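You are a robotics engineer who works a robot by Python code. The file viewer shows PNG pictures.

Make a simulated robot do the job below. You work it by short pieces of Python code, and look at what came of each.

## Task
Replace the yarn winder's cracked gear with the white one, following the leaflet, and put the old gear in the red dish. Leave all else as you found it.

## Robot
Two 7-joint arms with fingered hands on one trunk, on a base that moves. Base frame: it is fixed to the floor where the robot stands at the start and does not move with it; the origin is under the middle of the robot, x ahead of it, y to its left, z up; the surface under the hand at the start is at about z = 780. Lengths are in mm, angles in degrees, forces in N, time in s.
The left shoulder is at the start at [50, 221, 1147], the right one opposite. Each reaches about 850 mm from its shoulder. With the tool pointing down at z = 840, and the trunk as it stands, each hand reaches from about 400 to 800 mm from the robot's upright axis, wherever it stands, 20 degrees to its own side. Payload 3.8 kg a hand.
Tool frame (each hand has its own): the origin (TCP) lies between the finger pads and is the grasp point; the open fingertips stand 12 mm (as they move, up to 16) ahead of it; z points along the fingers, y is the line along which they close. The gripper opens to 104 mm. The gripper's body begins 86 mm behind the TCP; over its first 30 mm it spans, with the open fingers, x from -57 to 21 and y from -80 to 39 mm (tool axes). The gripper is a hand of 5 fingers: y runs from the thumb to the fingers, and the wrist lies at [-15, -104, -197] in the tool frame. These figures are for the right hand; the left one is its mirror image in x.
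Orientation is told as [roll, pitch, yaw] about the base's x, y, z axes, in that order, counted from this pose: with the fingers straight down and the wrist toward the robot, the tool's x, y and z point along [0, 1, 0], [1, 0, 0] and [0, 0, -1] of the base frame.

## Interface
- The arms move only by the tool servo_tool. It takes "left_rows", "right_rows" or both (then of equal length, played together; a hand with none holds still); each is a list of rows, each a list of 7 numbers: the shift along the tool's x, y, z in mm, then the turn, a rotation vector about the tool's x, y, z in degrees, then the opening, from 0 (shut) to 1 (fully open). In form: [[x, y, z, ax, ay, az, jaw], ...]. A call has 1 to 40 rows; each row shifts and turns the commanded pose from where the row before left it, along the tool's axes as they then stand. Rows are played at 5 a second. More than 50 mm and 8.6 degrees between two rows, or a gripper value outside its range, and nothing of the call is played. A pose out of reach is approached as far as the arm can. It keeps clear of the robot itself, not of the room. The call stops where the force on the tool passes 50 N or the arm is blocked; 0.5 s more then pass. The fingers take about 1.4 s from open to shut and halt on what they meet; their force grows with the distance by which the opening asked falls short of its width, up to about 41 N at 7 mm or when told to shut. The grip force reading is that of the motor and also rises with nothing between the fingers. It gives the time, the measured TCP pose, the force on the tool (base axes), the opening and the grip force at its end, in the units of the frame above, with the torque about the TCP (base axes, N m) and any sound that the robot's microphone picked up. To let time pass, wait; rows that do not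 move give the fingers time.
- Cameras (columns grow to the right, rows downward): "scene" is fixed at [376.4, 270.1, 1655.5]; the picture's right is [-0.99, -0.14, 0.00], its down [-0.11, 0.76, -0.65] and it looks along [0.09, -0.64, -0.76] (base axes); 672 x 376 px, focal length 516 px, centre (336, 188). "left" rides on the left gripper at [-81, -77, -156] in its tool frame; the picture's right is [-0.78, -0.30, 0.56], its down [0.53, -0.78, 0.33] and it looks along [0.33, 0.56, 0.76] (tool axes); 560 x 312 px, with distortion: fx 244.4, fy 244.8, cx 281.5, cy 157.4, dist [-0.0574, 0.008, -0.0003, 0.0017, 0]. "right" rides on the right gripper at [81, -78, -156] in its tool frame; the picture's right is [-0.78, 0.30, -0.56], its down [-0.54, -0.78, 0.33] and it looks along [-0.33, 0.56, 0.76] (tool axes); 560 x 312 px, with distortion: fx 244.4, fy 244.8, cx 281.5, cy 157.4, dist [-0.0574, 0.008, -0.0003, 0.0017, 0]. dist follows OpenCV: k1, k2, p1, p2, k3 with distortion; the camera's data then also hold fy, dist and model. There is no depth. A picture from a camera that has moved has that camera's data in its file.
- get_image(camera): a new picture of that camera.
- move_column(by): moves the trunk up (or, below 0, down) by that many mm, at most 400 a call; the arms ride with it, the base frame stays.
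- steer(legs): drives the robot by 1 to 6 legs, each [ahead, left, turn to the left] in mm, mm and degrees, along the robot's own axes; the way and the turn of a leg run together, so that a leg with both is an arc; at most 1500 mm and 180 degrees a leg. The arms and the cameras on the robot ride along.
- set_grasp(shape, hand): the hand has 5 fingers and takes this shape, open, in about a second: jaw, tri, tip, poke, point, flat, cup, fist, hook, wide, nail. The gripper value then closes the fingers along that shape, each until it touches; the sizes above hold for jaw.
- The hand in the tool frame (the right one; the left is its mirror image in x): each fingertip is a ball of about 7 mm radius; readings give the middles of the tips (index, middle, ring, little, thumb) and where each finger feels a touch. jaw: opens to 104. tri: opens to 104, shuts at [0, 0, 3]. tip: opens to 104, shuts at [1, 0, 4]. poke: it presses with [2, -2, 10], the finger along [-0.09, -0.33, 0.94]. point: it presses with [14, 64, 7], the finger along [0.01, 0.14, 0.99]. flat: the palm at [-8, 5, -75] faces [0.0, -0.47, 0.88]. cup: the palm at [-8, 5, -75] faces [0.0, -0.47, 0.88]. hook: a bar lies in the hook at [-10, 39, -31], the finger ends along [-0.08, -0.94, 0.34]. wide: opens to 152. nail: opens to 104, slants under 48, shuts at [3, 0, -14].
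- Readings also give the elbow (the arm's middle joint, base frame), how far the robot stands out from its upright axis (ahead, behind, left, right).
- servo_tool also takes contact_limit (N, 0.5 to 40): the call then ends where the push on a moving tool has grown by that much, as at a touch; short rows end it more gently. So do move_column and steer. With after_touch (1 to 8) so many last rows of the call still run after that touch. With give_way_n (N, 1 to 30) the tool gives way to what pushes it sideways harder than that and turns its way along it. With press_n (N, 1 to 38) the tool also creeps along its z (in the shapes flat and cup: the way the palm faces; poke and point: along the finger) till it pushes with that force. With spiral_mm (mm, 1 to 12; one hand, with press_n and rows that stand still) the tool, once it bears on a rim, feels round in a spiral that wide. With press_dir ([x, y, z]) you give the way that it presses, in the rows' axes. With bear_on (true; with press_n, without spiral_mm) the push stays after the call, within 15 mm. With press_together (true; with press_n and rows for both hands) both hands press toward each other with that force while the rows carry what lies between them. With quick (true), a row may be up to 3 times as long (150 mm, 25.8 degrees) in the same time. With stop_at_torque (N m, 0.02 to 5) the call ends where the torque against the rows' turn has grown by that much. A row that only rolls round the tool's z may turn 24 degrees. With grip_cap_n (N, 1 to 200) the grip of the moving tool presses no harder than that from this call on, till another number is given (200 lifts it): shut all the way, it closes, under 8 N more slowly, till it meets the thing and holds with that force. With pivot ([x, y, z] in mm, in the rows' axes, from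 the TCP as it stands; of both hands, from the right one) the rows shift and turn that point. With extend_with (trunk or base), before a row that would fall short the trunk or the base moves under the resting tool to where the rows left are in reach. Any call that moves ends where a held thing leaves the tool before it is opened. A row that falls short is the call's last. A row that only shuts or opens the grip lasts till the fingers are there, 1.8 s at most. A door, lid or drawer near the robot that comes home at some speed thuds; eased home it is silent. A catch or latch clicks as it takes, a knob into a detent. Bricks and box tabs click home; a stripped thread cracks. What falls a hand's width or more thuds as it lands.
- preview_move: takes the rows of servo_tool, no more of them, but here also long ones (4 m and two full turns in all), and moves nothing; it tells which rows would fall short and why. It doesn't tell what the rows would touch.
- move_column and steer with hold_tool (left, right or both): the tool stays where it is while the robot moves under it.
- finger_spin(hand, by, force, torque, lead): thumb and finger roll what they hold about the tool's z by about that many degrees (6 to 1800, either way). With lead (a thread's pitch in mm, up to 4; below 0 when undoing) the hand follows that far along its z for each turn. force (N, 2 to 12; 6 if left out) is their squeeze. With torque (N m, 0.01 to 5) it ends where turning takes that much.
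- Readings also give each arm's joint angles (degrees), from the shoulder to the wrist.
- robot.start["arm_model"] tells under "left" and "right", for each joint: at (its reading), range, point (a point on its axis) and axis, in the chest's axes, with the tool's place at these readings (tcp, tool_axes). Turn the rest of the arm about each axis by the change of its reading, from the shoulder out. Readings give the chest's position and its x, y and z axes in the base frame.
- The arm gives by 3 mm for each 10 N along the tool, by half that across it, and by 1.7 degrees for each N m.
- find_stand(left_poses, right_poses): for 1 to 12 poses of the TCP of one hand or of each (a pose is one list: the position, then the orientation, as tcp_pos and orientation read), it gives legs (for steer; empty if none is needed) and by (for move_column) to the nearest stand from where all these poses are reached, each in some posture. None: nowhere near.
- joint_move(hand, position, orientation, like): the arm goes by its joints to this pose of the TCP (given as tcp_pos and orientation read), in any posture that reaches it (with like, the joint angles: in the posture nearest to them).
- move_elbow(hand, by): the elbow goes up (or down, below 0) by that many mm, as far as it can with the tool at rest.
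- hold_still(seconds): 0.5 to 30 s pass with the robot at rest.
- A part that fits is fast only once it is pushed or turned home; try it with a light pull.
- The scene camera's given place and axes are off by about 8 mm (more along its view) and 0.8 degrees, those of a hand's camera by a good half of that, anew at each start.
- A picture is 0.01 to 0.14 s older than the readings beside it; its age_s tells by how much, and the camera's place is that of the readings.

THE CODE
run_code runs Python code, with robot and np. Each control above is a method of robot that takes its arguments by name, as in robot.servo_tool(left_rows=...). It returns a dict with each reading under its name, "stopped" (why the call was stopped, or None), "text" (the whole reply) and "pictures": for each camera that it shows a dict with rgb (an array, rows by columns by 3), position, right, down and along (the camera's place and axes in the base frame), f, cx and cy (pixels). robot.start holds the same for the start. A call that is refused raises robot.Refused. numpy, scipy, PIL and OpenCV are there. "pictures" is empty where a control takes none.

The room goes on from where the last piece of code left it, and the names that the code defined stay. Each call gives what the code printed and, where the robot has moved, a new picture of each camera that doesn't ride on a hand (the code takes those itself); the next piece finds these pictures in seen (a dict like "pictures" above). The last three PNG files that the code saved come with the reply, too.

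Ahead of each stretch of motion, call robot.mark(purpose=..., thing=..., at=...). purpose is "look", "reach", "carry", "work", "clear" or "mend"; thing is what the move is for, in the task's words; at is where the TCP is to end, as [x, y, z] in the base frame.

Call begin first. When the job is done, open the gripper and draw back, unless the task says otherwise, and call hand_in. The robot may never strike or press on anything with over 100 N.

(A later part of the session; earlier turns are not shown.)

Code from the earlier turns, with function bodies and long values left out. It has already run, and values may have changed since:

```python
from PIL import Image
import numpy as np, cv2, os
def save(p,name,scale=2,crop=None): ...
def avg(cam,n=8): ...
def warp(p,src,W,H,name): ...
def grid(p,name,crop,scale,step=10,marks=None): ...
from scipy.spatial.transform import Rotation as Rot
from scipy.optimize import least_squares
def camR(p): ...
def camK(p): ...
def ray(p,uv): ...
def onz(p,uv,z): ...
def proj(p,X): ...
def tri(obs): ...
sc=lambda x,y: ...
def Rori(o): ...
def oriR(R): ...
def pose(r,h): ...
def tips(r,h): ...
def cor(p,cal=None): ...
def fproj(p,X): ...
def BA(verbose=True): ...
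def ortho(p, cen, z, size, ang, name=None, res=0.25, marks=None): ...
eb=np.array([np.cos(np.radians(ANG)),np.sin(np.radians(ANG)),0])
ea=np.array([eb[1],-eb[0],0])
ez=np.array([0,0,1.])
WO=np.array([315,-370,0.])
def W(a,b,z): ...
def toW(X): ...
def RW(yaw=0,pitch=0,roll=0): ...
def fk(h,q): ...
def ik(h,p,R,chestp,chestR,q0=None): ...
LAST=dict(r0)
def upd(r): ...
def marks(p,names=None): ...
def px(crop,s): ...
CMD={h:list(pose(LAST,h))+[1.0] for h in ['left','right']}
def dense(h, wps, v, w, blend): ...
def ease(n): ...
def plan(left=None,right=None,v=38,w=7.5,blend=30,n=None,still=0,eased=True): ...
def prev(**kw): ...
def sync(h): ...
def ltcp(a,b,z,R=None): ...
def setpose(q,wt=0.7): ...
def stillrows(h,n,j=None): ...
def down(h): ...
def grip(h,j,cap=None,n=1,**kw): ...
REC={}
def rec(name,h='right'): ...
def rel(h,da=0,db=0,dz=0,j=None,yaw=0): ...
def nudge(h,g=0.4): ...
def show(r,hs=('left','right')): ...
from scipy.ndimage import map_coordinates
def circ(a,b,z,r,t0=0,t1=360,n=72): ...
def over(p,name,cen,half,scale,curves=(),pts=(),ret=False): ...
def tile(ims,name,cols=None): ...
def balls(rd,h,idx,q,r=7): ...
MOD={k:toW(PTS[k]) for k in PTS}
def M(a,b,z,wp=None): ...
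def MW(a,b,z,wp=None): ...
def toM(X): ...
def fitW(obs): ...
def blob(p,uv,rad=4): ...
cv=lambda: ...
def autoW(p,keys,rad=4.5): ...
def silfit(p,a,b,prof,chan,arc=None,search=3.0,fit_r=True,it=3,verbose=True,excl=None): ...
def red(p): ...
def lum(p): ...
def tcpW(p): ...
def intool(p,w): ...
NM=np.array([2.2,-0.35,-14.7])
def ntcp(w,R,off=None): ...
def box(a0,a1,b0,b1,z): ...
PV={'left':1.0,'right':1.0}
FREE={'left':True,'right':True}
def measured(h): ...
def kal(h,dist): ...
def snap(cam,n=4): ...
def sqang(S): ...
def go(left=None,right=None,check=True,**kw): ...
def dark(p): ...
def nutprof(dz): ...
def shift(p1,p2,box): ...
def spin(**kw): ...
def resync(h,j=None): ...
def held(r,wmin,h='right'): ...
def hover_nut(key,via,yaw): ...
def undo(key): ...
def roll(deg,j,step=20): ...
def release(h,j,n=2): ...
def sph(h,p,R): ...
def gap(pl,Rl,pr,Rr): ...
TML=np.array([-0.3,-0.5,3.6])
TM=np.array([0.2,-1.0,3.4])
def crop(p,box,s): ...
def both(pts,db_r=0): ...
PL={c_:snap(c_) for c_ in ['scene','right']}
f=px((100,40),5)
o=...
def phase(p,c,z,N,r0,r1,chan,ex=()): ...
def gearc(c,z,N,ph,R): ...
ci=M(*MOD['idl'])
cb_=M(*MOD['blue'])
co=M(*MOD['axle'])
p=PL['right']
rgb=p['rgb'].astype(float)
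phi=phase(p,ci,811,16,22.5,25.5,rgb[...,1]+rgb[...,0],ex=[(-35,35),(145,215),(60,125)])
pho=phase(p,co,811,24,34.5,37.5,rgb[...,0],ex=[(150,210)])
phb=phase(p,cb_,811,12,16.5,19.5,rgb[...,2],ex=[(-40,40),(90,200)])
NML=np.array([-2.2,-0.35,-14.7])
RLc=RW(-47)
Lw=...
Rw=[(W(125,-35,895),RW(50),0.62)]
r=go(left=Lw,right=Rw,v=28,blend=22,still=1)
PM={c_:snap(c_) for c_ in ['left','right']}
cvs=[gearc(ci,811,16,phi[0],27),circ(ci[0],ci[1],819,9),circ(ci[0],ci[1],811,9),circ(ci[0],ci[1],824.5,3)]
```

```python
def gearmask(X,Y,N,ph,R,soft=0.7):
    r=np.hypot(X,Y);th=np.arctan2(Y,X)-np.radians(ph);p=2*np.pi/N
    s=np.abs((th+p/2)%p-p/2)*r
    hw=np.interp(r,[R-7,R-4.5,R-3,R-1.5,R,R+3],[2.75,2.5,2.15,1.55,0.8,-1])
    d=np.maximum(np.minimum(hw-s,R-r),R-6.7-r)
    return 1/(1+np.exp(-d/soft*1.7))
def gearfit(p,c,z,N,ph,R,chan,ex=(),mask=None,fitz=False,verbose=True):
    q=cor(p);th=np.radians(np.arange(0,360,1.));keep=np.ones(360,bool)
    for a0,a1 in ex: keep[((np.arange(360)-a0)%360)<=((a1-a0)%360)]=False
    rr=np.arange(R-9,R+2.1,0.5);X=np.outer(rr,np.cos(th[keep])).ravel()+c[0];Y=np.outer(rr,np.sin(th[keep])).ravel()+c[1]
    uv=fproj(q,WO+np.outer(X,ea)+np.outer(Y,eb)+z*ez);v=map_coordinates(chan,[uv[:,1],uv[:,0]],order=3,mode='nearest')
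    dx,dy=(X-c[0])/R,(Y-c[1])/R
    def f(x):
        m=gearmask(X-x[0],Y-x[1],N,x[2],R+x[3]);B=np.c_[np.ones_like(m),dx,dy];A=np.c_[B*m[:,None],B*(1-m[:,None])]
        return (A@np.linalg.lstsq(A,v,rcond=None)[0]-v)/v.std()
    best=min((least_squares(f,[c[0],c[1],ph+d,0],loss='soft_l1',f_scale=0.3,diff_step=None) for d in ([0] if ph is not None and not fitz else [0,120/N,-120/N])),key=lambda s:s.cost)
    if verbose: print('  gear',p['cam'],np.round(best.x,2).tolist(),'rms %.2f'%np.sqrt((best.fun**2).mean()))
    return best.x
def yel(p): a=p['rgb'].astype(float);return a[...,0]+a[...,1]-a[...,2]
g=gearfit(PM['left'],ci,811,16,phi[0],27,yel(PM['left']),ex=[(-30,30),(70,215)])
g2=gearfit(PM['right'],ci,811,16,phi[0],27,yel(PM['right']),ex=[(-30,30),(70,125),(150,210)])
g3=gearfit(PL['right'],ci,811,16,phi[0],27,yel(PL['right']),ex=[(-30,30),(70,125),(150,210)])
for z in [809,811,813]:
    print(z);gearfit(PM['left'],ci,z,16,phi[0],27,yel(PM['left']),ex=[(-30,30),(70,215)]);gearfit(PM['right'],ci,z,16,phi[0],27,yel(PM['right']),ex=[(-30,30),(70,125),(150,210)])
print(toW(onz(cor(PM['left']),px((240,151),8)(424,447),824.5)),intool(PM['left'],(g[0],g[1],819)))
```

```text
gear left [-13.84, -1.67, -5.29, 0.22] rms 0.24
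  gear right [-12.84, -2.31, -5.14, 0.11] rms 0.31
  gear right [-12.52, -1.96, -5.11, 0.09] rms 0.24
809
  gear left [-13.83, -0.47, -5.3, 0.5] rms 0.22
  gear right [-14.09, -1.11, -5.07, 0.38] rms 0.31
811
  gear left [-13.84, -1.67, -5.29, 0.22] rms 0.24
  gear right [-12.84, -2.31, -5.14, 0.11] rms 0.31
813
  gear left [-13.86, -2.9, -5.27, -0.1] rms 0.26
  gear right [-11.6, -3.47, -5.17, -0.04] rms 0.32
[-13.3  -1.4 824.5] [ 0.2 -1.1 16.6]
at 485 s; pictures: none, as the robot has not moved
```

```python
NML=np.array([-2.2,-0.6,-14.7])
cc=(-13.6,-1.8)
r=go(left=[(ntcp((cc[0],cc[1],835),RLc,NML),RLc,0.26),(ntcp((cc[0],cc[1],823),RLc,NML),RLc,0.26)],v=7,blend=3)
r=go(left=[rel('left',dz=-7)],v=1.2,eased=False,contact_limit=2)
print(r['left_fingertips'])
PN={c_:snap(c_) for c_ in ['left','right']}
cvs=[circ(cc[0],cc[1],819.5,8.5),circ(cc[0],cc[1],811.5,8.5)]
tile([over(PN[h],None,(cc[0],cc[1],818),50,8,cvs+balls(LAST,'left',[0,4],PN[h],6.7)) for h in PN],'a.png')
```

```text
t 486.6 stopped: None
  left W [-16.3  -0.3 808.1] ori [  0.2   0.1 -46.7] F [-0.1, 0.9, -0.3]  M [0.01, -0.06, 0.0] w 28.6 gf 0.0
   | left joints allow a turn about the tool's z of: [90.0, -100.0]
   meas-cmd left [-1.7 -0.5 -0.2] [0.08, 0.21, 0.3]
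   est left [-15.4   0.2 808. ]
t 487.9 stopped: stopped in row 4 (left hand): the force on the tool changed by as much as was asked; the commanded pose now lies on the row's line, as far along as the tool got
  left W [-14.    1.3 806.4] ori [  0.2   0.  -46.7] F [-0.4, -0.6, 1.6]  M [-0.06, 0.0, -0.01] w 27.7 gf 0.1
   | left_touch: [[-5.6, 16.5, -6.5], -, -, -, -]
   | left joints allow a turn about the tool's z of: [90.0, -100.0]
   meas-cmd left [ 1.5  1.1 -0. ] [0.11, 0.01, 0.14]
[[-1.8, 21.1, -14.5], [7.6, -4.0, -47.5], [25.4, -7.3, -55.4], [35.5, -7.6, -61.8], [-2.4, -22.8, -14.9]]
at 488 s; pictures: scene, a.png
```

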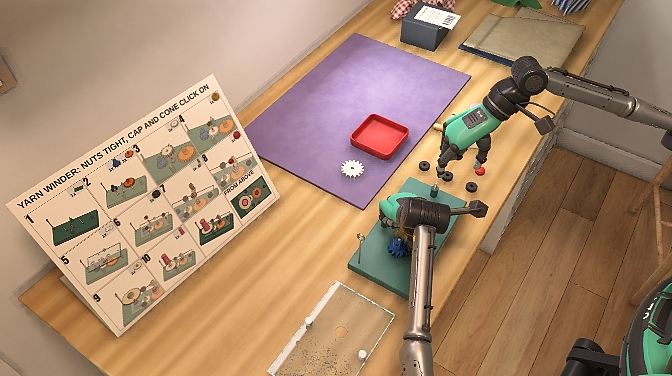

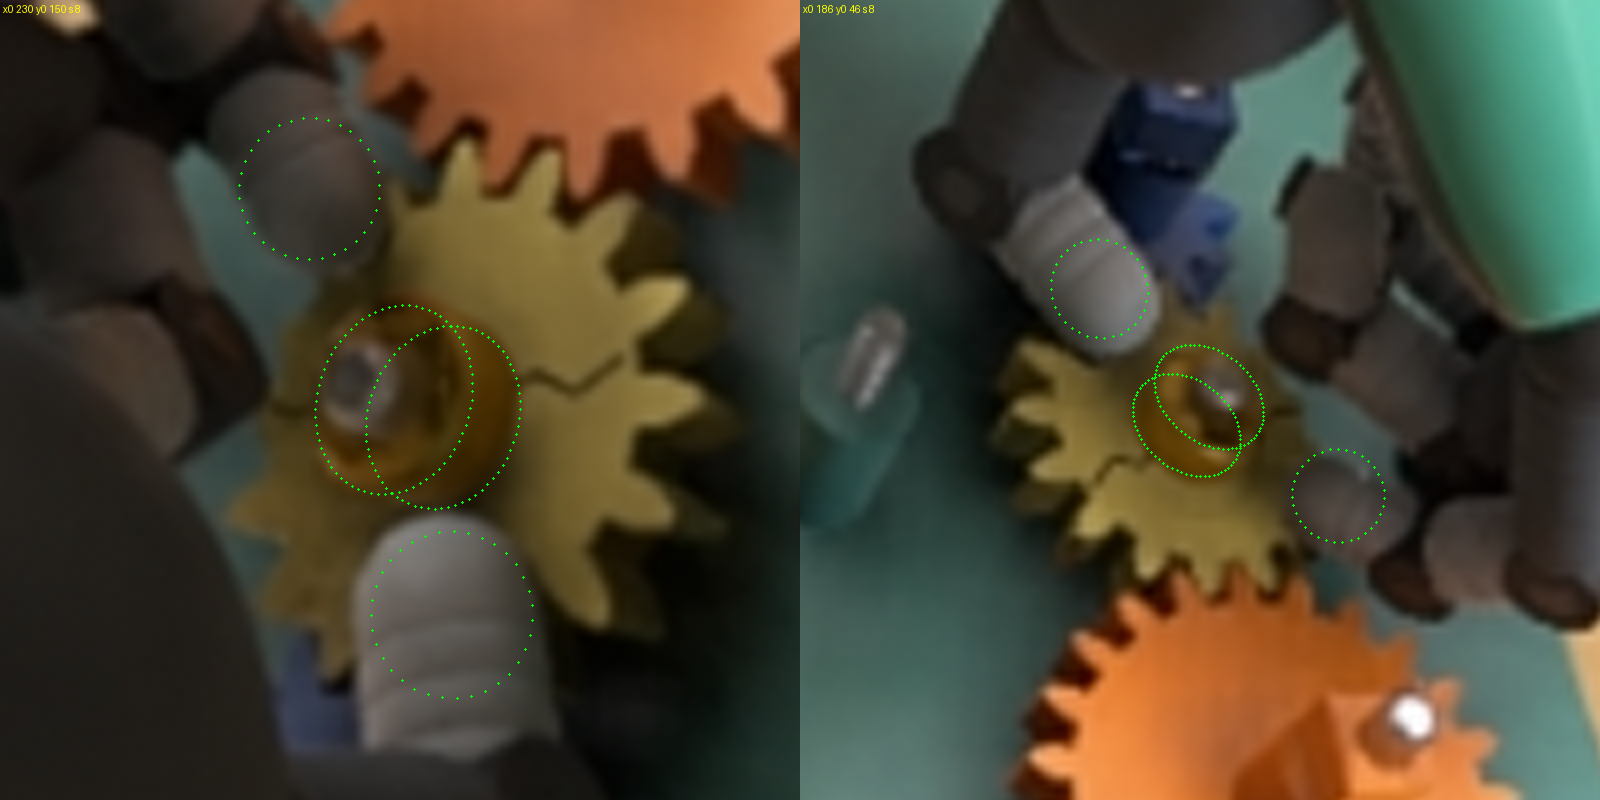

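```python
ql=snap('left');qr=snap('right');qs=snap('scene')
Image.fromarray(qs['rgb']).resize((1344,752),Image.BICUBIC).save('a.png')
Image.fromarray(ql['rgb']).resize((1400,780),Image.BICUBIC).save('b.png')
Image.fromarray(qr['rgb']).resize((1400,780),Image.BICUBIC).save('c.png')
print(CMD, cc, NML, TM, TML, NM)
```

```text
{'left': [array([ 321.7, -356.1,  806.4]), array([[ 1. ,  0.3,  0. ],
       [ 0.3, -1. ,  0. ],
       [ 0. , -0. , -1. ]]), 0.26], 'right': [array([ 230.6, -467.9,  895.4]), array([[-0.4,  0.9, -0. ],
       [ 0.9,  0.4,  0. ],
       [ 0. , -0. , -1. ]]), 0.62]} (-13.6, -1.8) [ -2.2  -0.6 -14.7] [ 0.2 -1.   3.4] [-0.3 -0.5  3.6] [  2.2  -0.3 -14.7]
at 488 s; pictures: a.png, b.png, c.png
```

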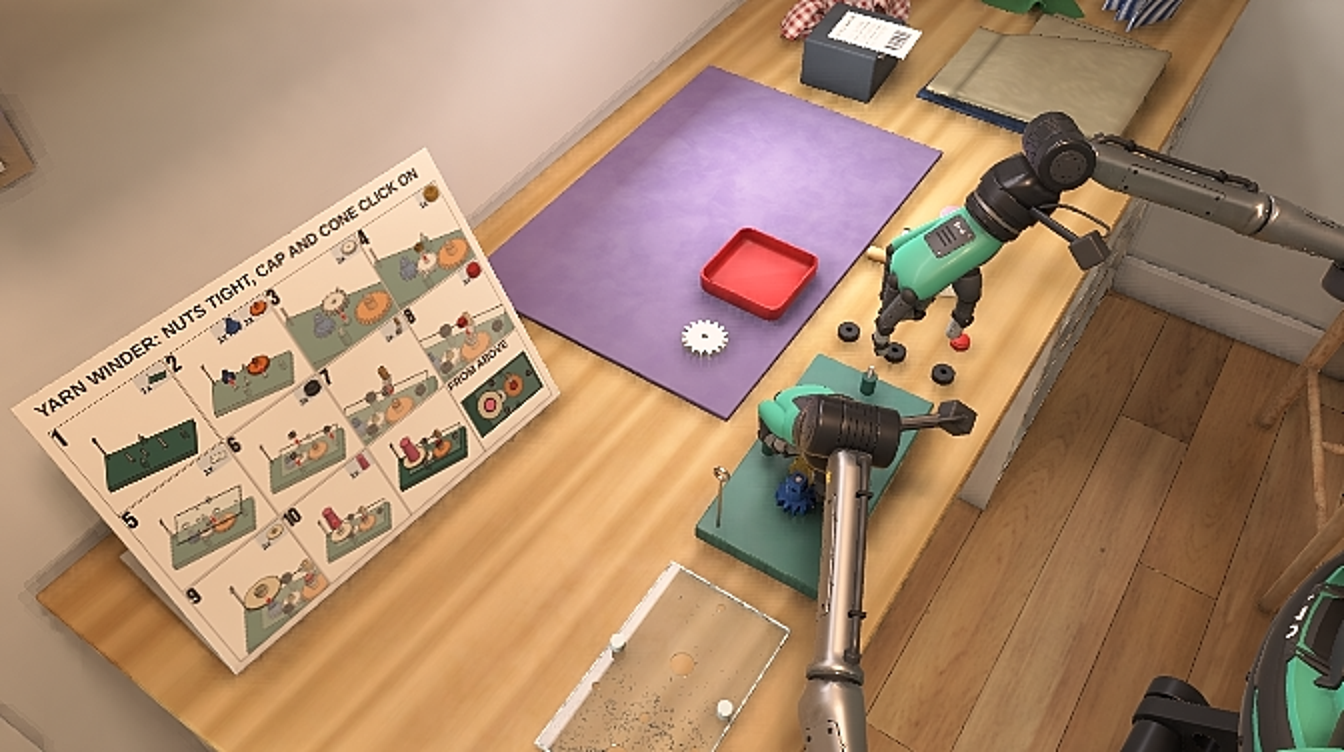

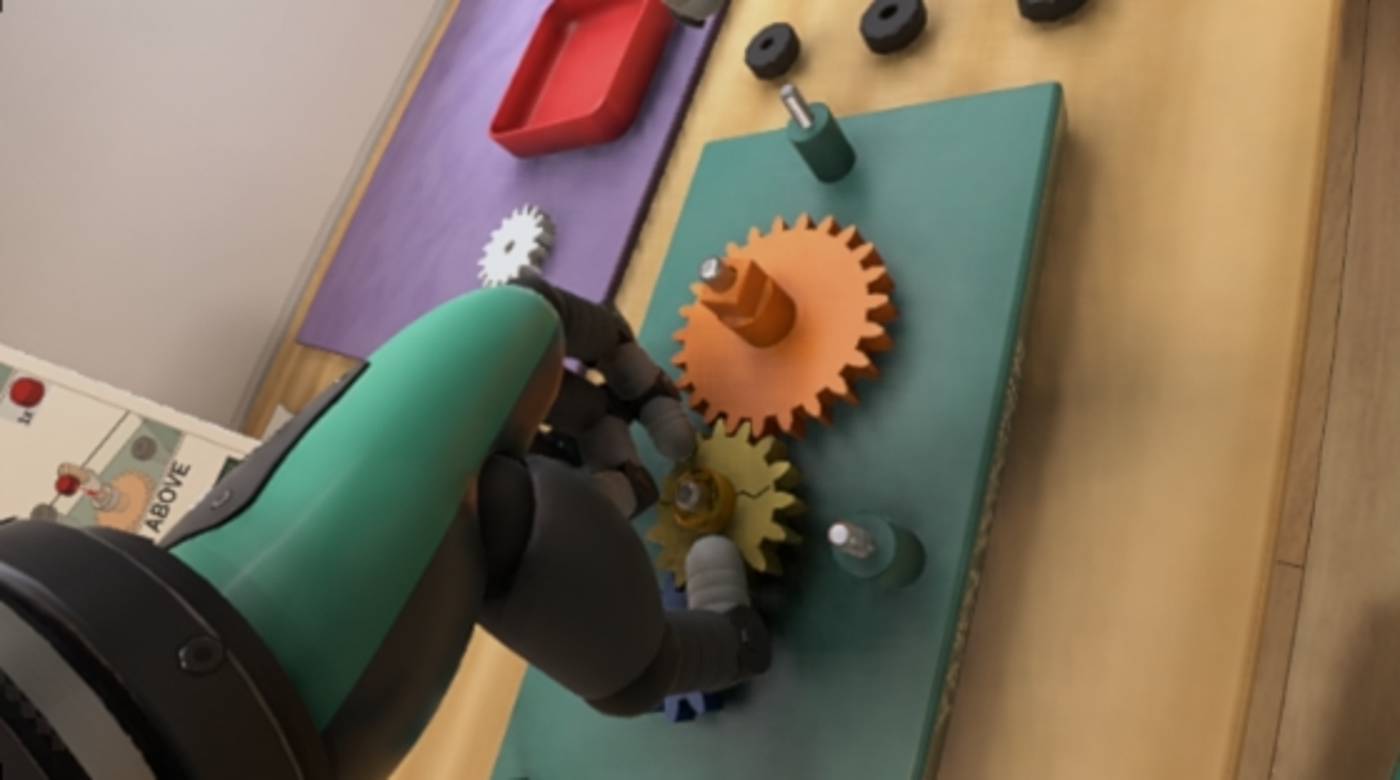

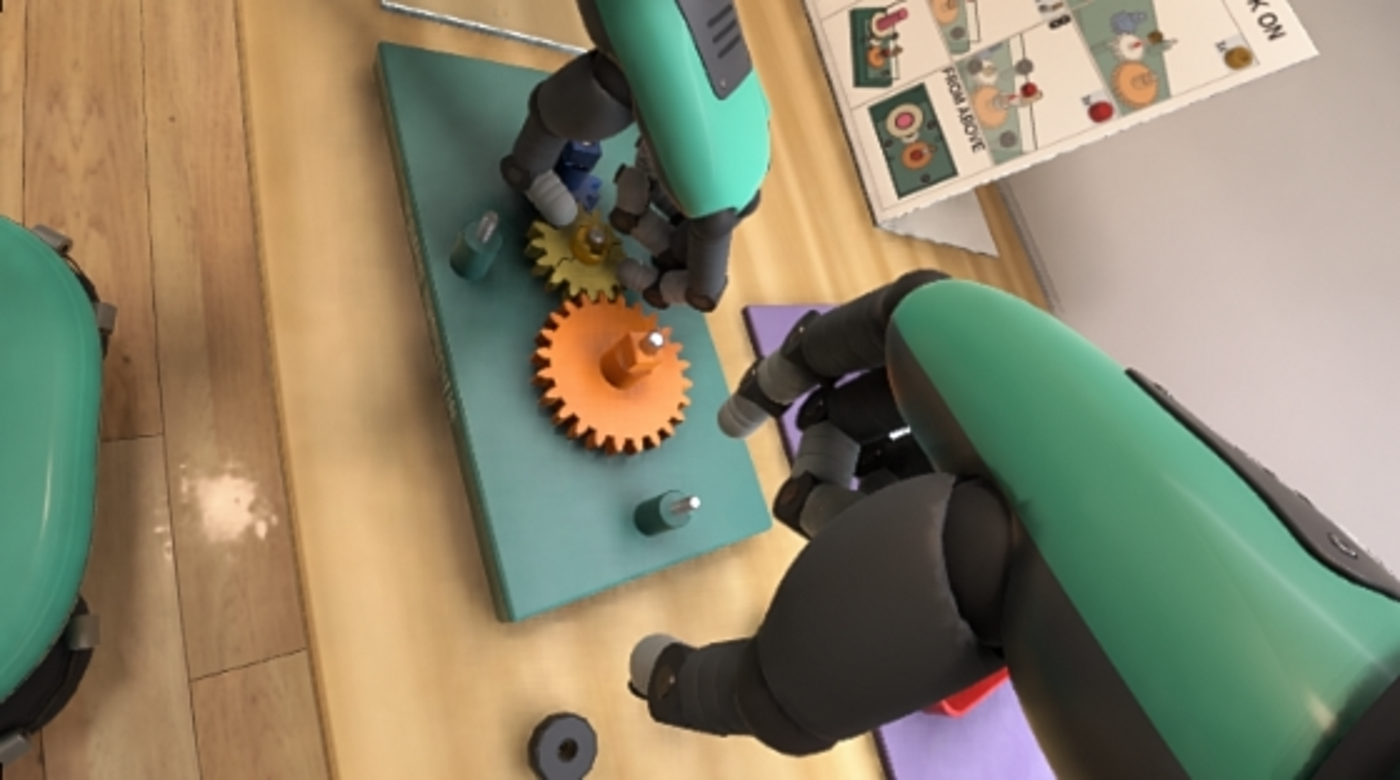

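```python
robot.mark(purpose='reach',thing='brass collar',at=CMD['left'][0].tolist())
rows=stillrows('left',3,0.26)+stillrows('left',2,0.0)
r=upd(robot.servo_tool(left_rows=rows,press_n=3,grip_cap_n=5));FREE['left']=False
show(r,['left']);print(r['left_fingertips'])
ql=snap('left');qr=snap('right')
tile([over(ql,None,(cc[0],cc[1],818),40,8,balls(LAST,'left',[0,4],ql,6.7)),over(qr,None,(cc[0],cc[1],818),32,10)],'a.png')
print([toW(t) for t in tips(LAST,'left')[[0,4]]])
```

```text
t 489.4 stopped: None
  left W [-13.8   1.2 806. ] ori [  0.3   0.  -46.6] F [0.2, -0.5, 1.4] [0.07, 0.17, 2.47] M [-0.02, 0.02, 0.04] w 17.6 gf 5.3
   | left_touch: [[-5.3, 13.3, -9.9], -, -, -, [-2.6, -15.2, -11.3]]
   | left joints allow a turn about the tool's z of: [90.0, -100.0]
[[-2.7, 12.6, -14.1], [7.6, -4.0, -47.5], [25.2, -6.6, -56.6], [35.5, -7.6, -61.8], [-2.1, -17.4, -14.8]]
[array([ -2.8,   7.9, 820.1]), array([-25. , -12.3, 820.8])]
at 489 s; pictures: scene, a.png
```

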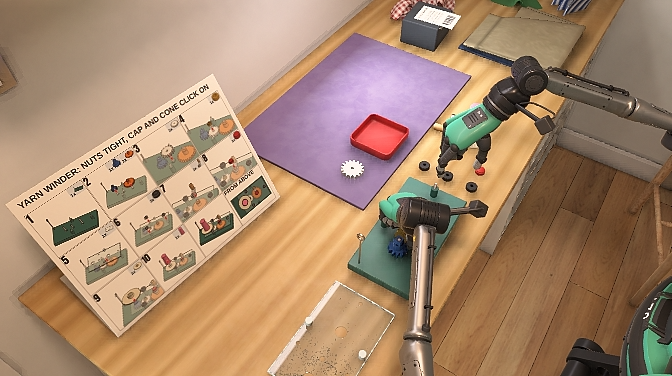

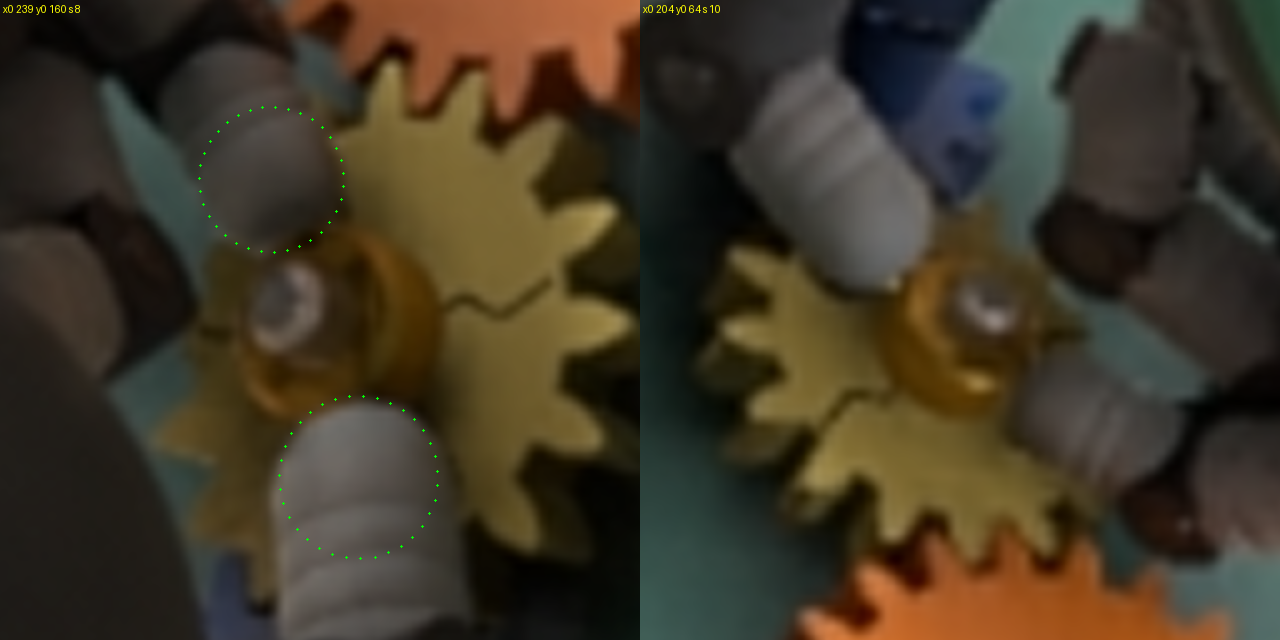

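```python
CMD['left'][0]=CMD['left'][0]+[0,0,-1.5];CMD['left'][2]=0.0;PV['left']=2
rec('col_on','left')
robot.mark(purpose='carry',thing='brass collar',at=rel('left',0,0,28)[0].tolist())
r=go(left=[rel('left',0,0,28)],v=6)
print(r['left_fingertips'])
ql=snap('left');qr=snap('right')
tile([over(ql,None,(cc[0],cc[1],838),50,6.4,balls(LAST,'left',[0,4],ql,6.7)),over(qr,None,(cc[0],cc[1],832),40,8)],'a.png')
print([toW(t) for t in tips(LAST,'left')[[0,4]]])
```

```text
t 491.3 stopped: None
  left W [-15.4   0.3 832.7] ori [  0.2   0.1 -46.7] F [0.2, -0.8, 0.0]  M [0.0, 0.0, 0.02] w 13.9 gf 3.1
   | left_touch: [[-3.9, 7.4, -13.6], -, -, -, [-3.8, -10.0, -14.8]]
   | left joints allow a turn about the tool's z of: [100.0, -90.0]
   meas-cmd left [ 0.1  0.1 -0.2] [0.05, 0.08, 0.14]
   est left [-15.1   0.5 832.9]
[[-4.2, 13.1, -14.0], [7.9, -4.3, -53.1], [25.3, -6.2, -60.9], [35.4, -7.4, -67.0], [-3.6, -16.0, -14.6]]
[array([ -2.9,   6.2, 846.7]), array([-24.5, -13.3, 847.3])]
at 491 s; pictures: scene, a.png
```

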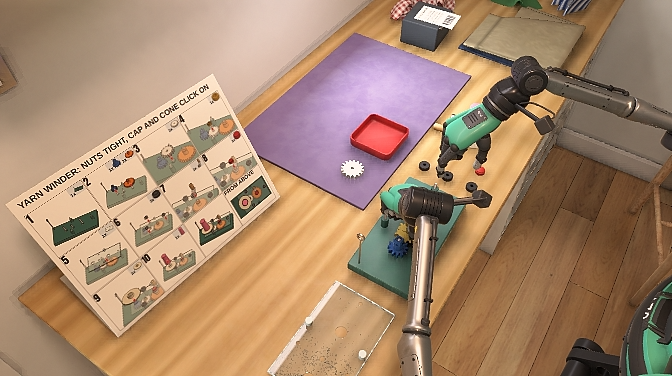

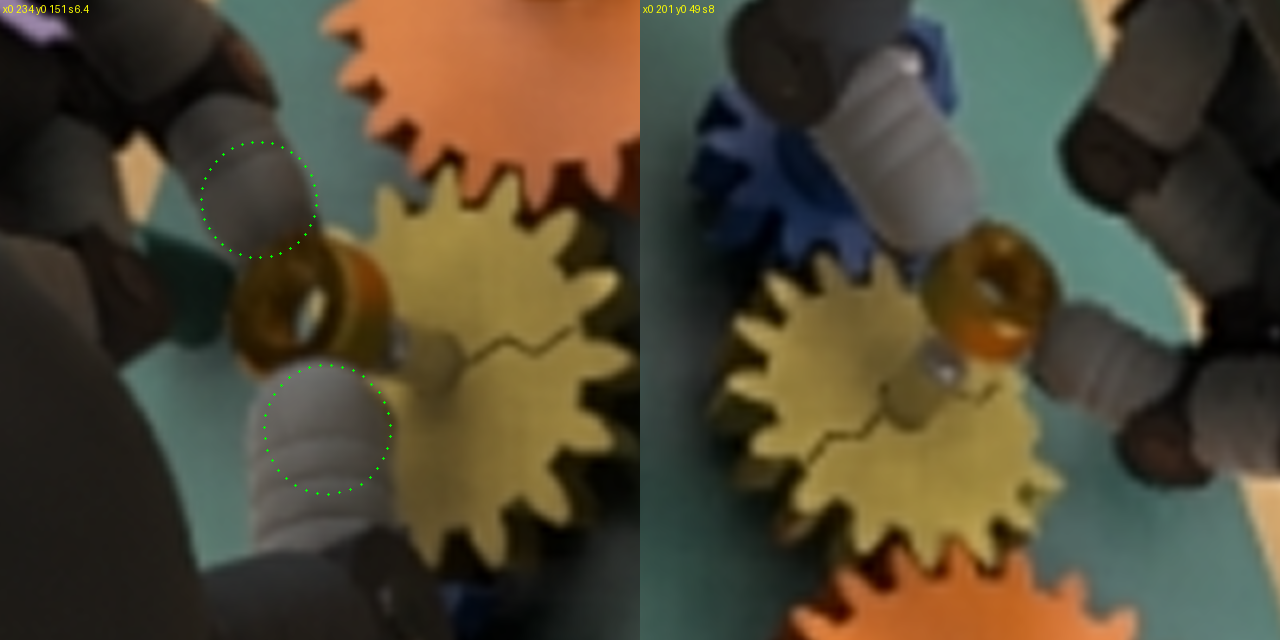

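```python
REC['col_up']=dict(cmd=[np.copy(x) for x in CMD['left']],rd=dict(LAST),pic=ql,other=qr)
gl=gearfit(ql,(-12.7,-2.2),811.5,16,-5.1,27,yel(ql),ex=[(30,250)])
gr=gearfit(qr,(-12.7,-2.2),811.5,16,-5.1,27,yel(qr),ex=[(65,185)])
G0=(-12.7,-2.2)
tile([over(ql,None,(G0[0],G0[1],815),50,6.4,[gearc(G0,811.5,16,-5.1,27),circ(*G0,824.6,3.5,n=24),circ(*G0,811.5,4,n=24)]),over(qr,None,(G0[0],G0[1],815),40,8,[gearc(G0,811.5,16,-5.1,27),circ(*G0,824.6,3.5,n=24),circ(*G0,811.5,4,n=24)])],'a.png')
Rg=RW(28.6);pg=ntcp((G0[0],G0[1],808.3),Rg,TM)
for a_ in [-130,-150,-170]:
    print(a_,gap(W(a_,-45,850),CMD['left'][1],pg,Rg),gap(W(a_,-45,850),CMD['left'][1],pg+[0,0,60],Rg))
```

```text
  gear left [-14.11, -2.35, -5.13, -0.25] rms 0.45
  gear right [-12.57, -2.66, -5.44, -0.19] rms 0.43
-130 41.24551356890497 36.521915810479726
-150 57.962002643693395 53.90999754340973
-170 75.54512550188917 72.01793809334347
at 491 s; pictures: a.png
```

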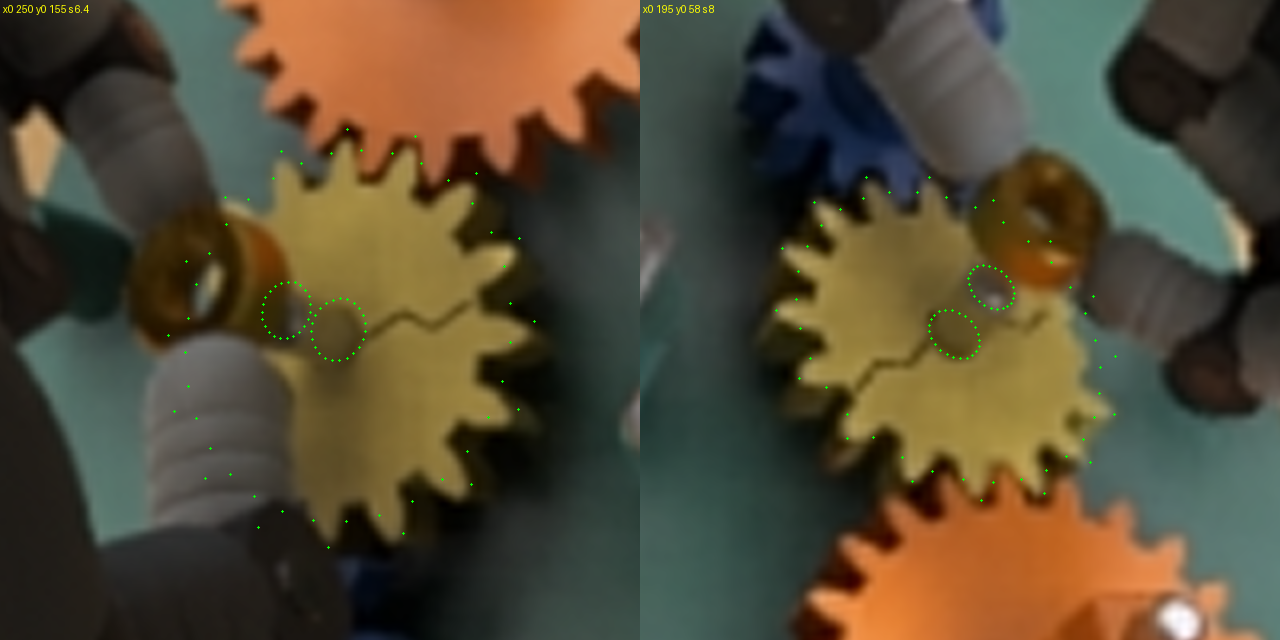

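```python
G0=(-12.6,-2.5);Rg=RW(28.4)
robot.mark(purpose='reach',thing='cracked gear (left hand holds the collar aside)',at=ntcp((G0[0],G0[1],808.3),Rg,TM).tolist())
Lw=[(W(-18,-1,851),None,None),(W(-70,-22,853),None,None),(W(-135,-45,851),None,None)]
Rw=[(W(112,-31,895),RW(46),0.61),(W(55,-16,889),RW(36),0.59),(ntcp((G0[0],G0[1],868),Rg,TM),Rg,0.57)]
rows,_=plan(Lw,Rw,v=20,blend=20)
def trace(h,rows):
    p,R,_=CMD[h];out=[]
    for r_ in rows:
        p=p+R@np.array(r_[:3]);R=R@Rot.from_rotvec(np.radians(r_[3:6])).as_matrix();out.append((p,R))
    return out
gs=[gap(*a,*b) for a,b in zip(trace('left',rows['left_rows']),trace('right',rows['right_rows']))];print(np.round(gs))
assert min(gs)>25
r=go(left=Lw,right=Rw,v=20,blend=20)
r=go(right=[(ntcp((G0[0],G0[1],832),Rg,TM),Rg,0.57)],v=14)
qr=snap('right');ql=snap('left')
gr=gearfit(qr,G0,811.5,16,-5.2,27,yel(qr),ex=[(65,130),(270,330)])
tile([over(qr,None,(G0[0],G0[1],815),64,5,[gearc(gr[:2],811.5,16,gr[2],27),circ(*gr[:2],824.6,3.5,n=24)]+balls(LAST,'right',[0,4],qr,6.7)),over(ql,None,(G0[0],G0[1],815),64,5,[gearc(G0,811.5,16,-5.1,27)])],'a.png')
Image.fromarray(ql['rgb']).resize((1400,780),Image.BICUBIC).save('b.png')
print([toW(t) for t in tips(LAST,'right')[[0,4]]],LAST['right_fingertips'],LAST['left_gripper_width'])
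```

```text
[54. 44. 43. 46. 46. 42. 40. 40. 40.]
t 493.5 stopped: None
  left W [-134.2  -44.9  850.1] ori [  0.2  -0.1 -46.8] F [-0.3, 0.0, 0.1]  M [-0.01, 0.02, -0.02] w 13.9 gf 3.5
  right W [-14.6  -1.8 871.7] ori [ 0.   0.  28.6] F [0.3, -0.1, 0.4]  M [-0.02, -0.02, 0.0] w 60.4 gf 0.0
   | left_touch: [[-4.2, 8.2, -14.2], -, -, -, [-4.1, -10.8, -15.0]]
   | left joints allow a turn about the tool's z of: [190.0, -70.0]
   | right joints allow a turn about the tool's z of: [70.0, -180.0]
   meas-cmd left [ 0.8  0.1 -0.9] [0.12, -0.16, -0.07]
   meas-cmd right [-1.7 -0.2  0.3] [0.0, 0.0, 0.2]
   est left [-134.5  -44.8  850.4]
   est right [-13.8  -1.9 871.6]
t 494.7 stopped: None
  right W [-13.   -1.9 835.7] ori [ 0.   0.  28.6] F [-1.0, 0.2, 0.2]  M [0.01, -0.01, 0.01] w 60.5 gf 0.1
   | right joints allow a turn about the tool's z of: [80.0, -180.0]
   meas-cmd right [-0.1 -0.4  0.3] [0.0, -0.0, 0.2]
   est right [-13.   -1.9 835.2]
  gear right [-13.05, -1.94, -5.56, -0.03] rms 0.39
[array([-30.8,  30.4, 832.1]), array([  4.9, -33.6, 832.5])] [[0.1, 36.9, 3.6], [-8.9, -3.8, -47.7], [-25.3, -8.4, -54.9], [-36.3, -7.3, -62.3], [-0.6, -36.4, 3.2]] 13.9
at 495 s; pictures: scene, a.png, b.png
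```

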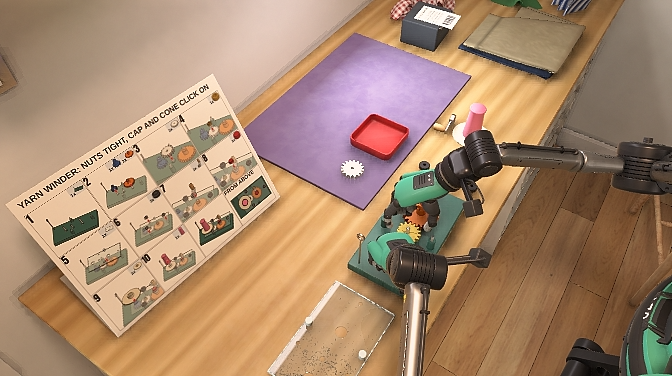

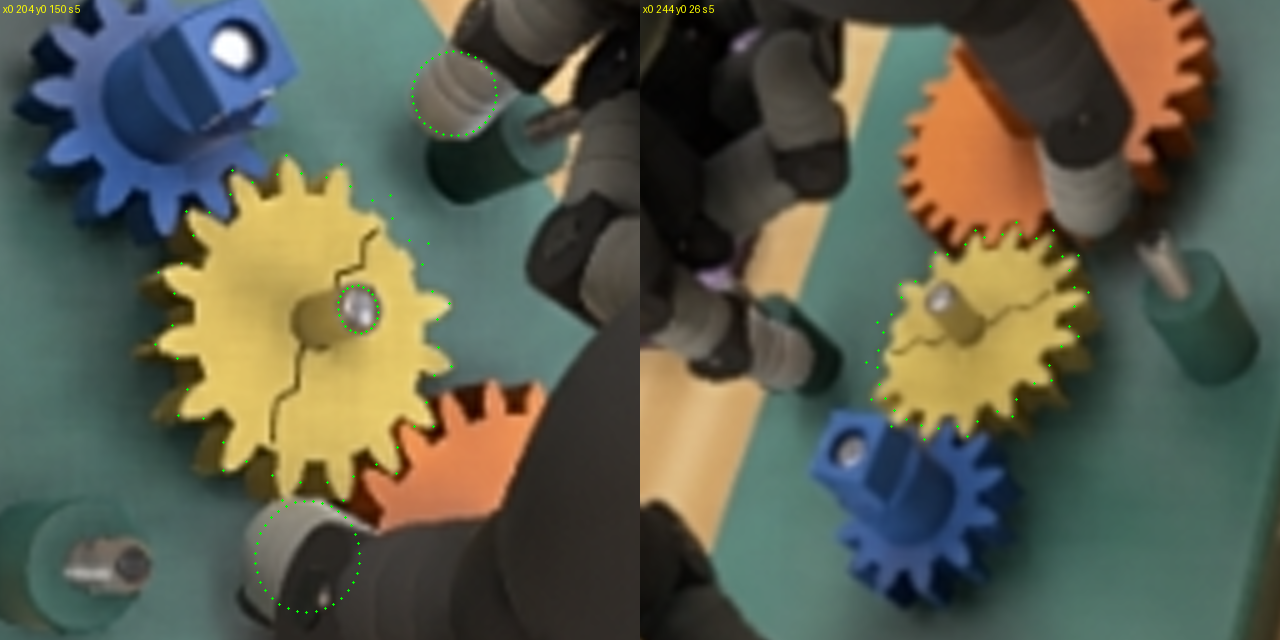

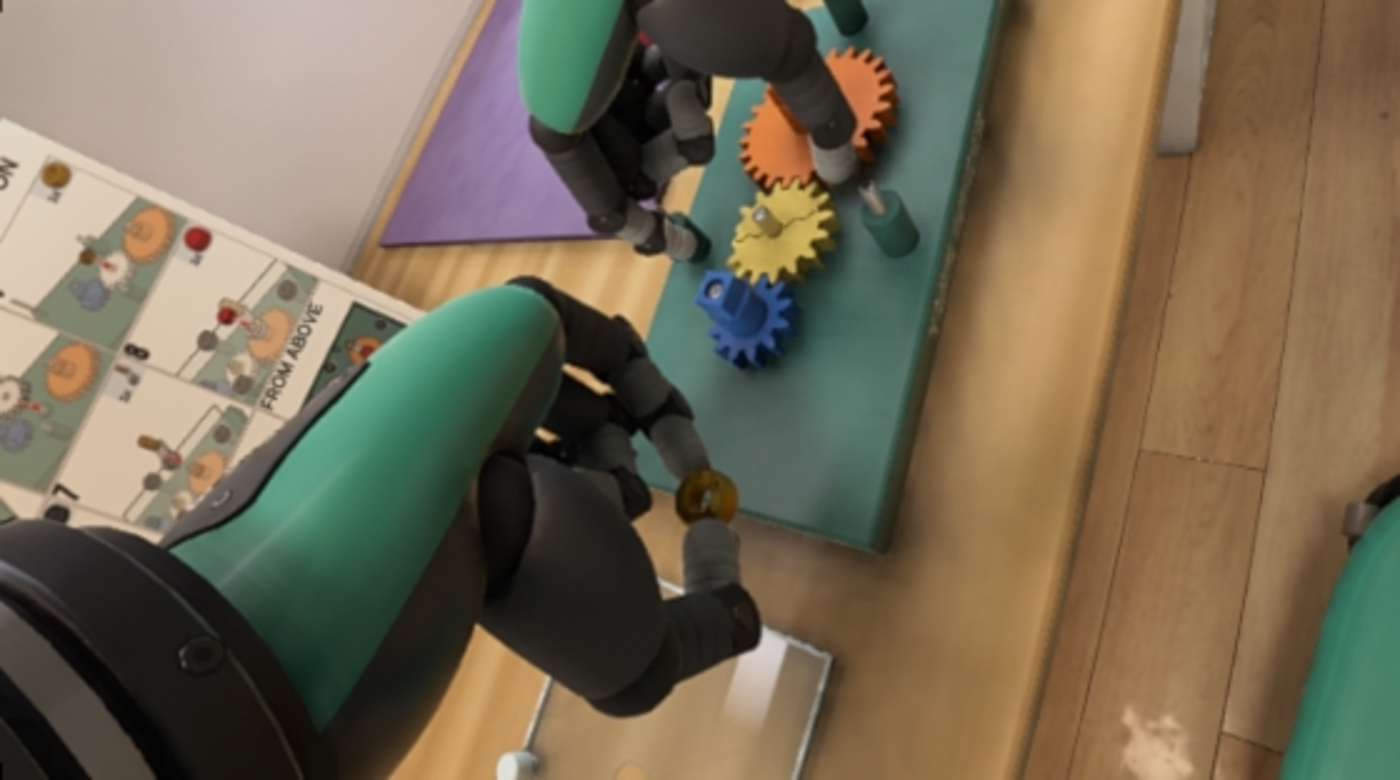

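```python
box=(256,170,310,224)
tile([crop(REC['col_on']['pic'],box,8),crop(REC['col_up']['pic'],box,8),crop(ql,box,8)],'a.png')
print(LAST['left_fingertips'],LAST['left_touch'],LAST['left_finger_force'])
Image.fromarray(qr['rgb']).resize((1400,780),Image.BICUBIC).save('b.png')
```

```text
[[-4.2, 13.1, -14.0], [7.9, -4.3, -53.1], [25.3, -6.2, -60.9], [35.4, -7.4, -67.0], [-3.6, -16.0, -14.6]] [[-3.8, 7.4, -13.9], None, None, None, [-4.3, -10.4, -14.3]] 2.8
at 495 s; pictures: a.png, b.png
```

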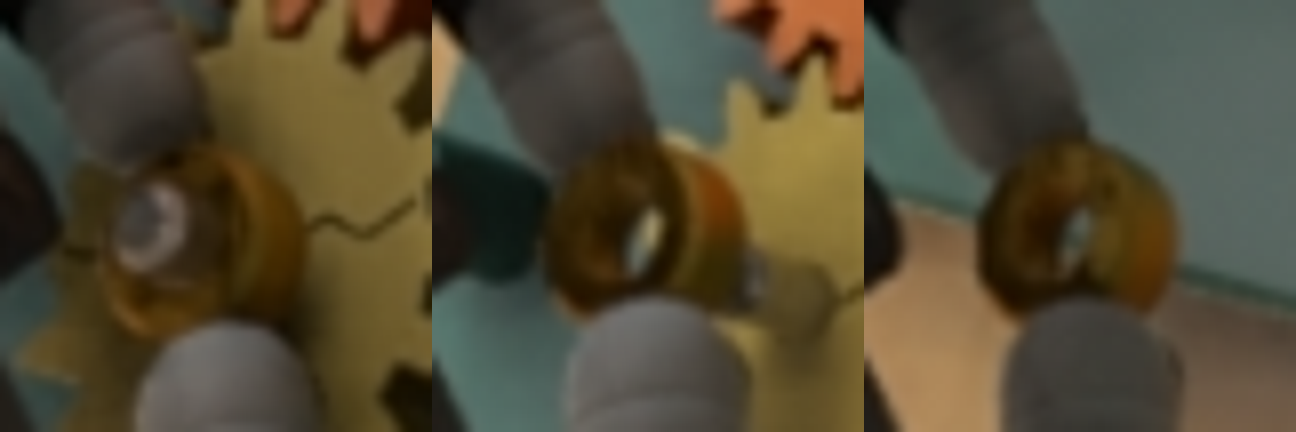

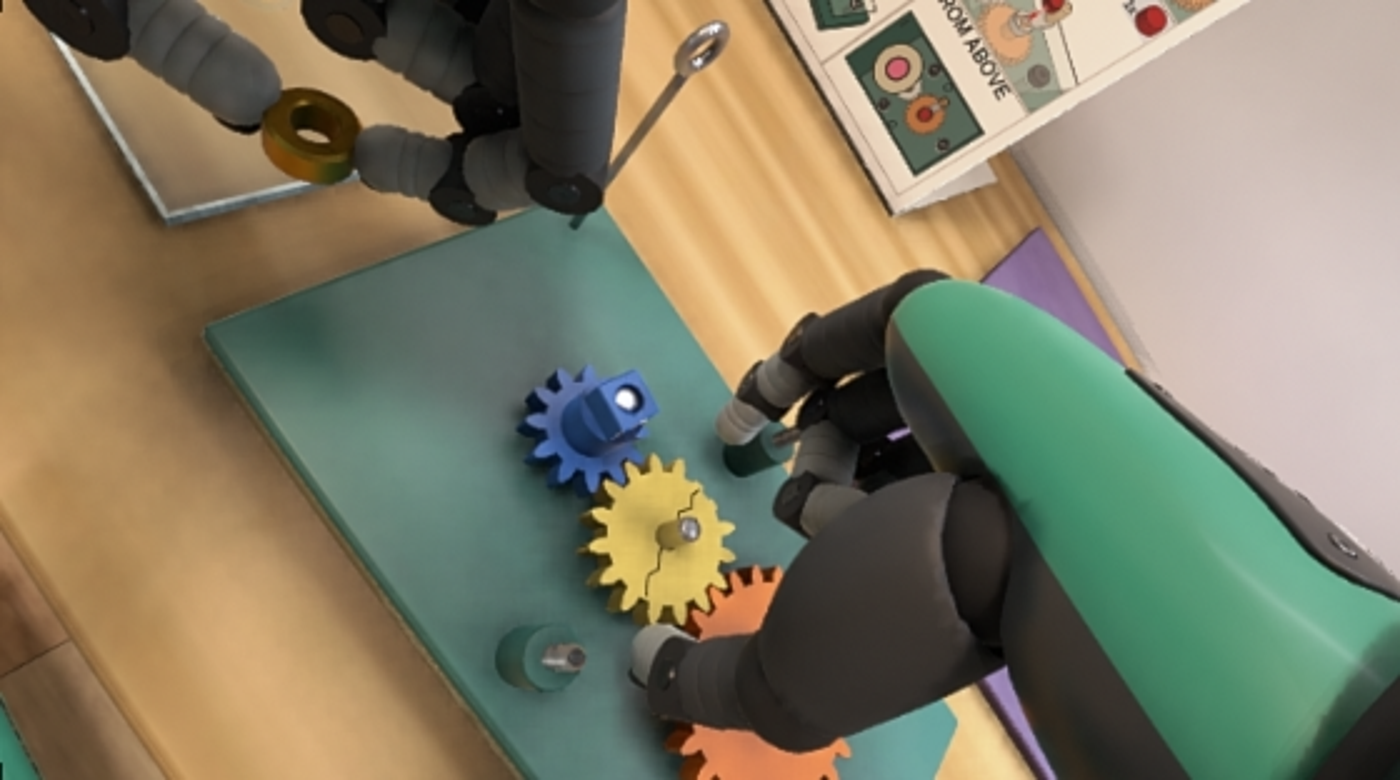

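```python
G0=np.array(gr[:2]);Rg=RW(26.0);off=np.array([-0.25,0.2,3.4])
tg=ntcp((G0[0]+1.9,G0[1]-1.3,808.3),Rg,off)
robot.mark(purpose='reach',thing='cracked gear',at=tg.tolist())
r=go(right=[(tg+[0,0,14],Rg,0.57),(tg,Rg,0.57)],v=8,blend=6,contact_limit=2.5)
print([toW(t) for t in tips(LAST,'right')[[0,4]]],LAST.get('right_touch'))
qr=snap('right');ql=snap('left')
tile([over(qr,None,(G0[0],G0[1],812),64,5,[gearc(G0,811.5,16,gr[2],27)]+balls(LAST,'right',[0,4],qr,6.7)),over(ql,None,(G0[0],G0[1],812),48,6.66)],'a.png')
```

```text
t 496.2 stopped: None
  right W [-11.4  -3.4 810.9] ori [ 0.  -0.1 26. ] F [0.0, -0.4, 1.2]  M [-0.03, -0.05, -0.03] w 60.5 gf 0.0
   | right joints allow a turn about the tool's z of: [80.0, -180.0]
   meas-cmd right [-0.2  0.2 -0.8] [0.09, 0.04, -0.0]
   est right [-11.3  -3.4 811.4]
[array([-27.7,  29.8, 807.4]), array([  5. , -35.8, 807.6])] [[2.7, 3.6, 4.6], None, None, None, [2.5, -9.4, 2.3]]
at 496 s; pictures: scene, a.png
```

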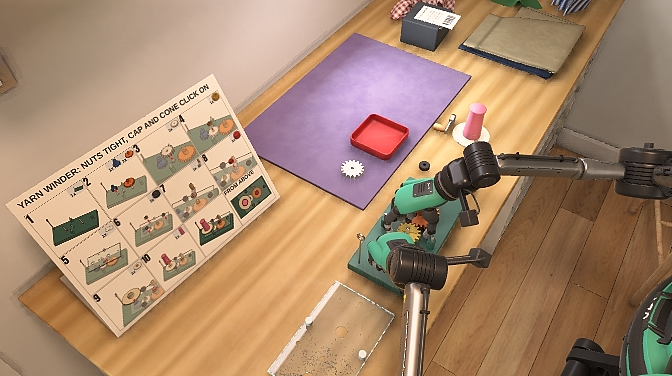

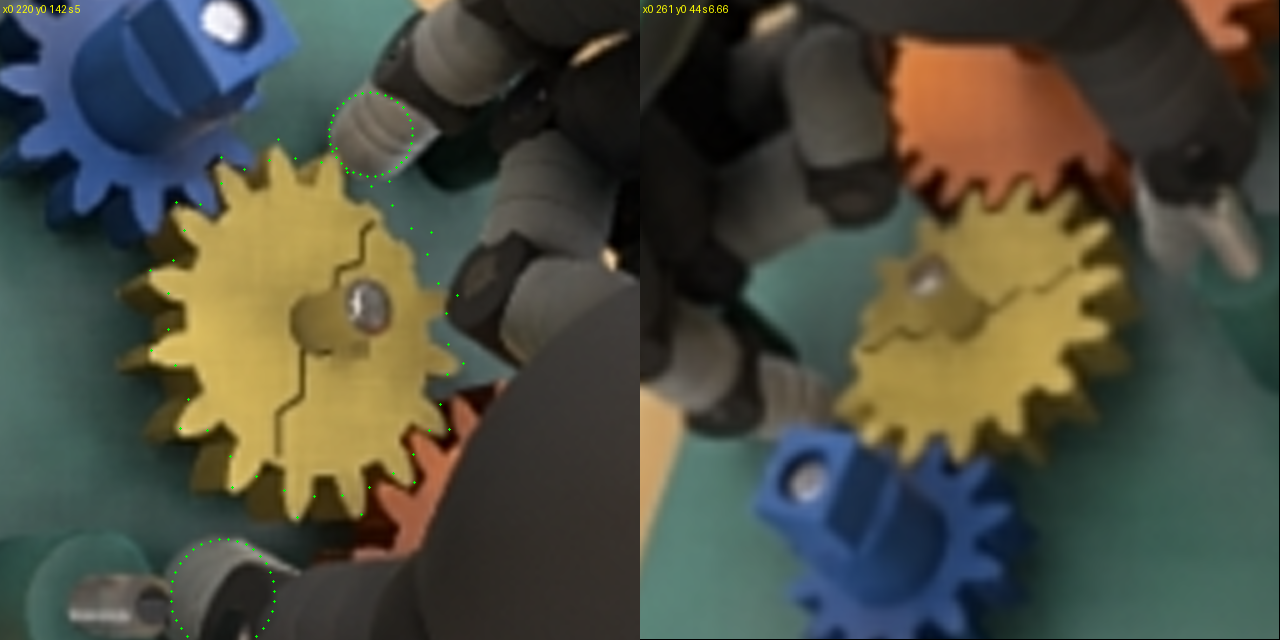

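```python
r=grip('right',0.0,cap=6)
print([toW(t) for t in tips(LAST,'right')[[0,4]]])
qr=snap('right');ql=snap('left')
g2=gearfit(qr,G0,811.5,16,-5.5,27,yel(qr),ex=[(65,130),(270,330)])
tile([over(qr,None,(G0[0],G0[1],812),64,5,[gearc(G0,811.5,16,gr[2],27)]+balls(LAST,'right',[0,4],qr,6.7)),over(ql,None,(G0[0],G0[1],812),48,6.66)],'a.png')
```

```text
t 497.3 stopped: None
  right W [-11.   -1.5 812.4] ori [ 0.1 -0.2 26. ] F [1.2, 0.1, 1.6] [0.27, 0.02, 0.83] M [-0.02, -0.06, 0.01] w 42.0 gf 6.0
   | right_touch: [[2.2, 26.5, 8.2], -, -, -, [-0.4, -25.1, 3.2]]
   | right joints allow a turn about the tool's z of: [80.0, -180.0]
   tips [[0.3, 29.3, 4.0], [-8.9, -3.8, -47.7], [-25.3, -8.4, -54.9], [-36.3, -7.3, -62.3], [-0.1, -30.2, 3.1]]
[array([-24.1,  24.7, 808.5]), array([  2.3, -28.6, 809.2])]
  gear right [-13.34, -2.82, -4.09, -0.23] rms 0.40
at 497 s; pictures: scene, a.png
```

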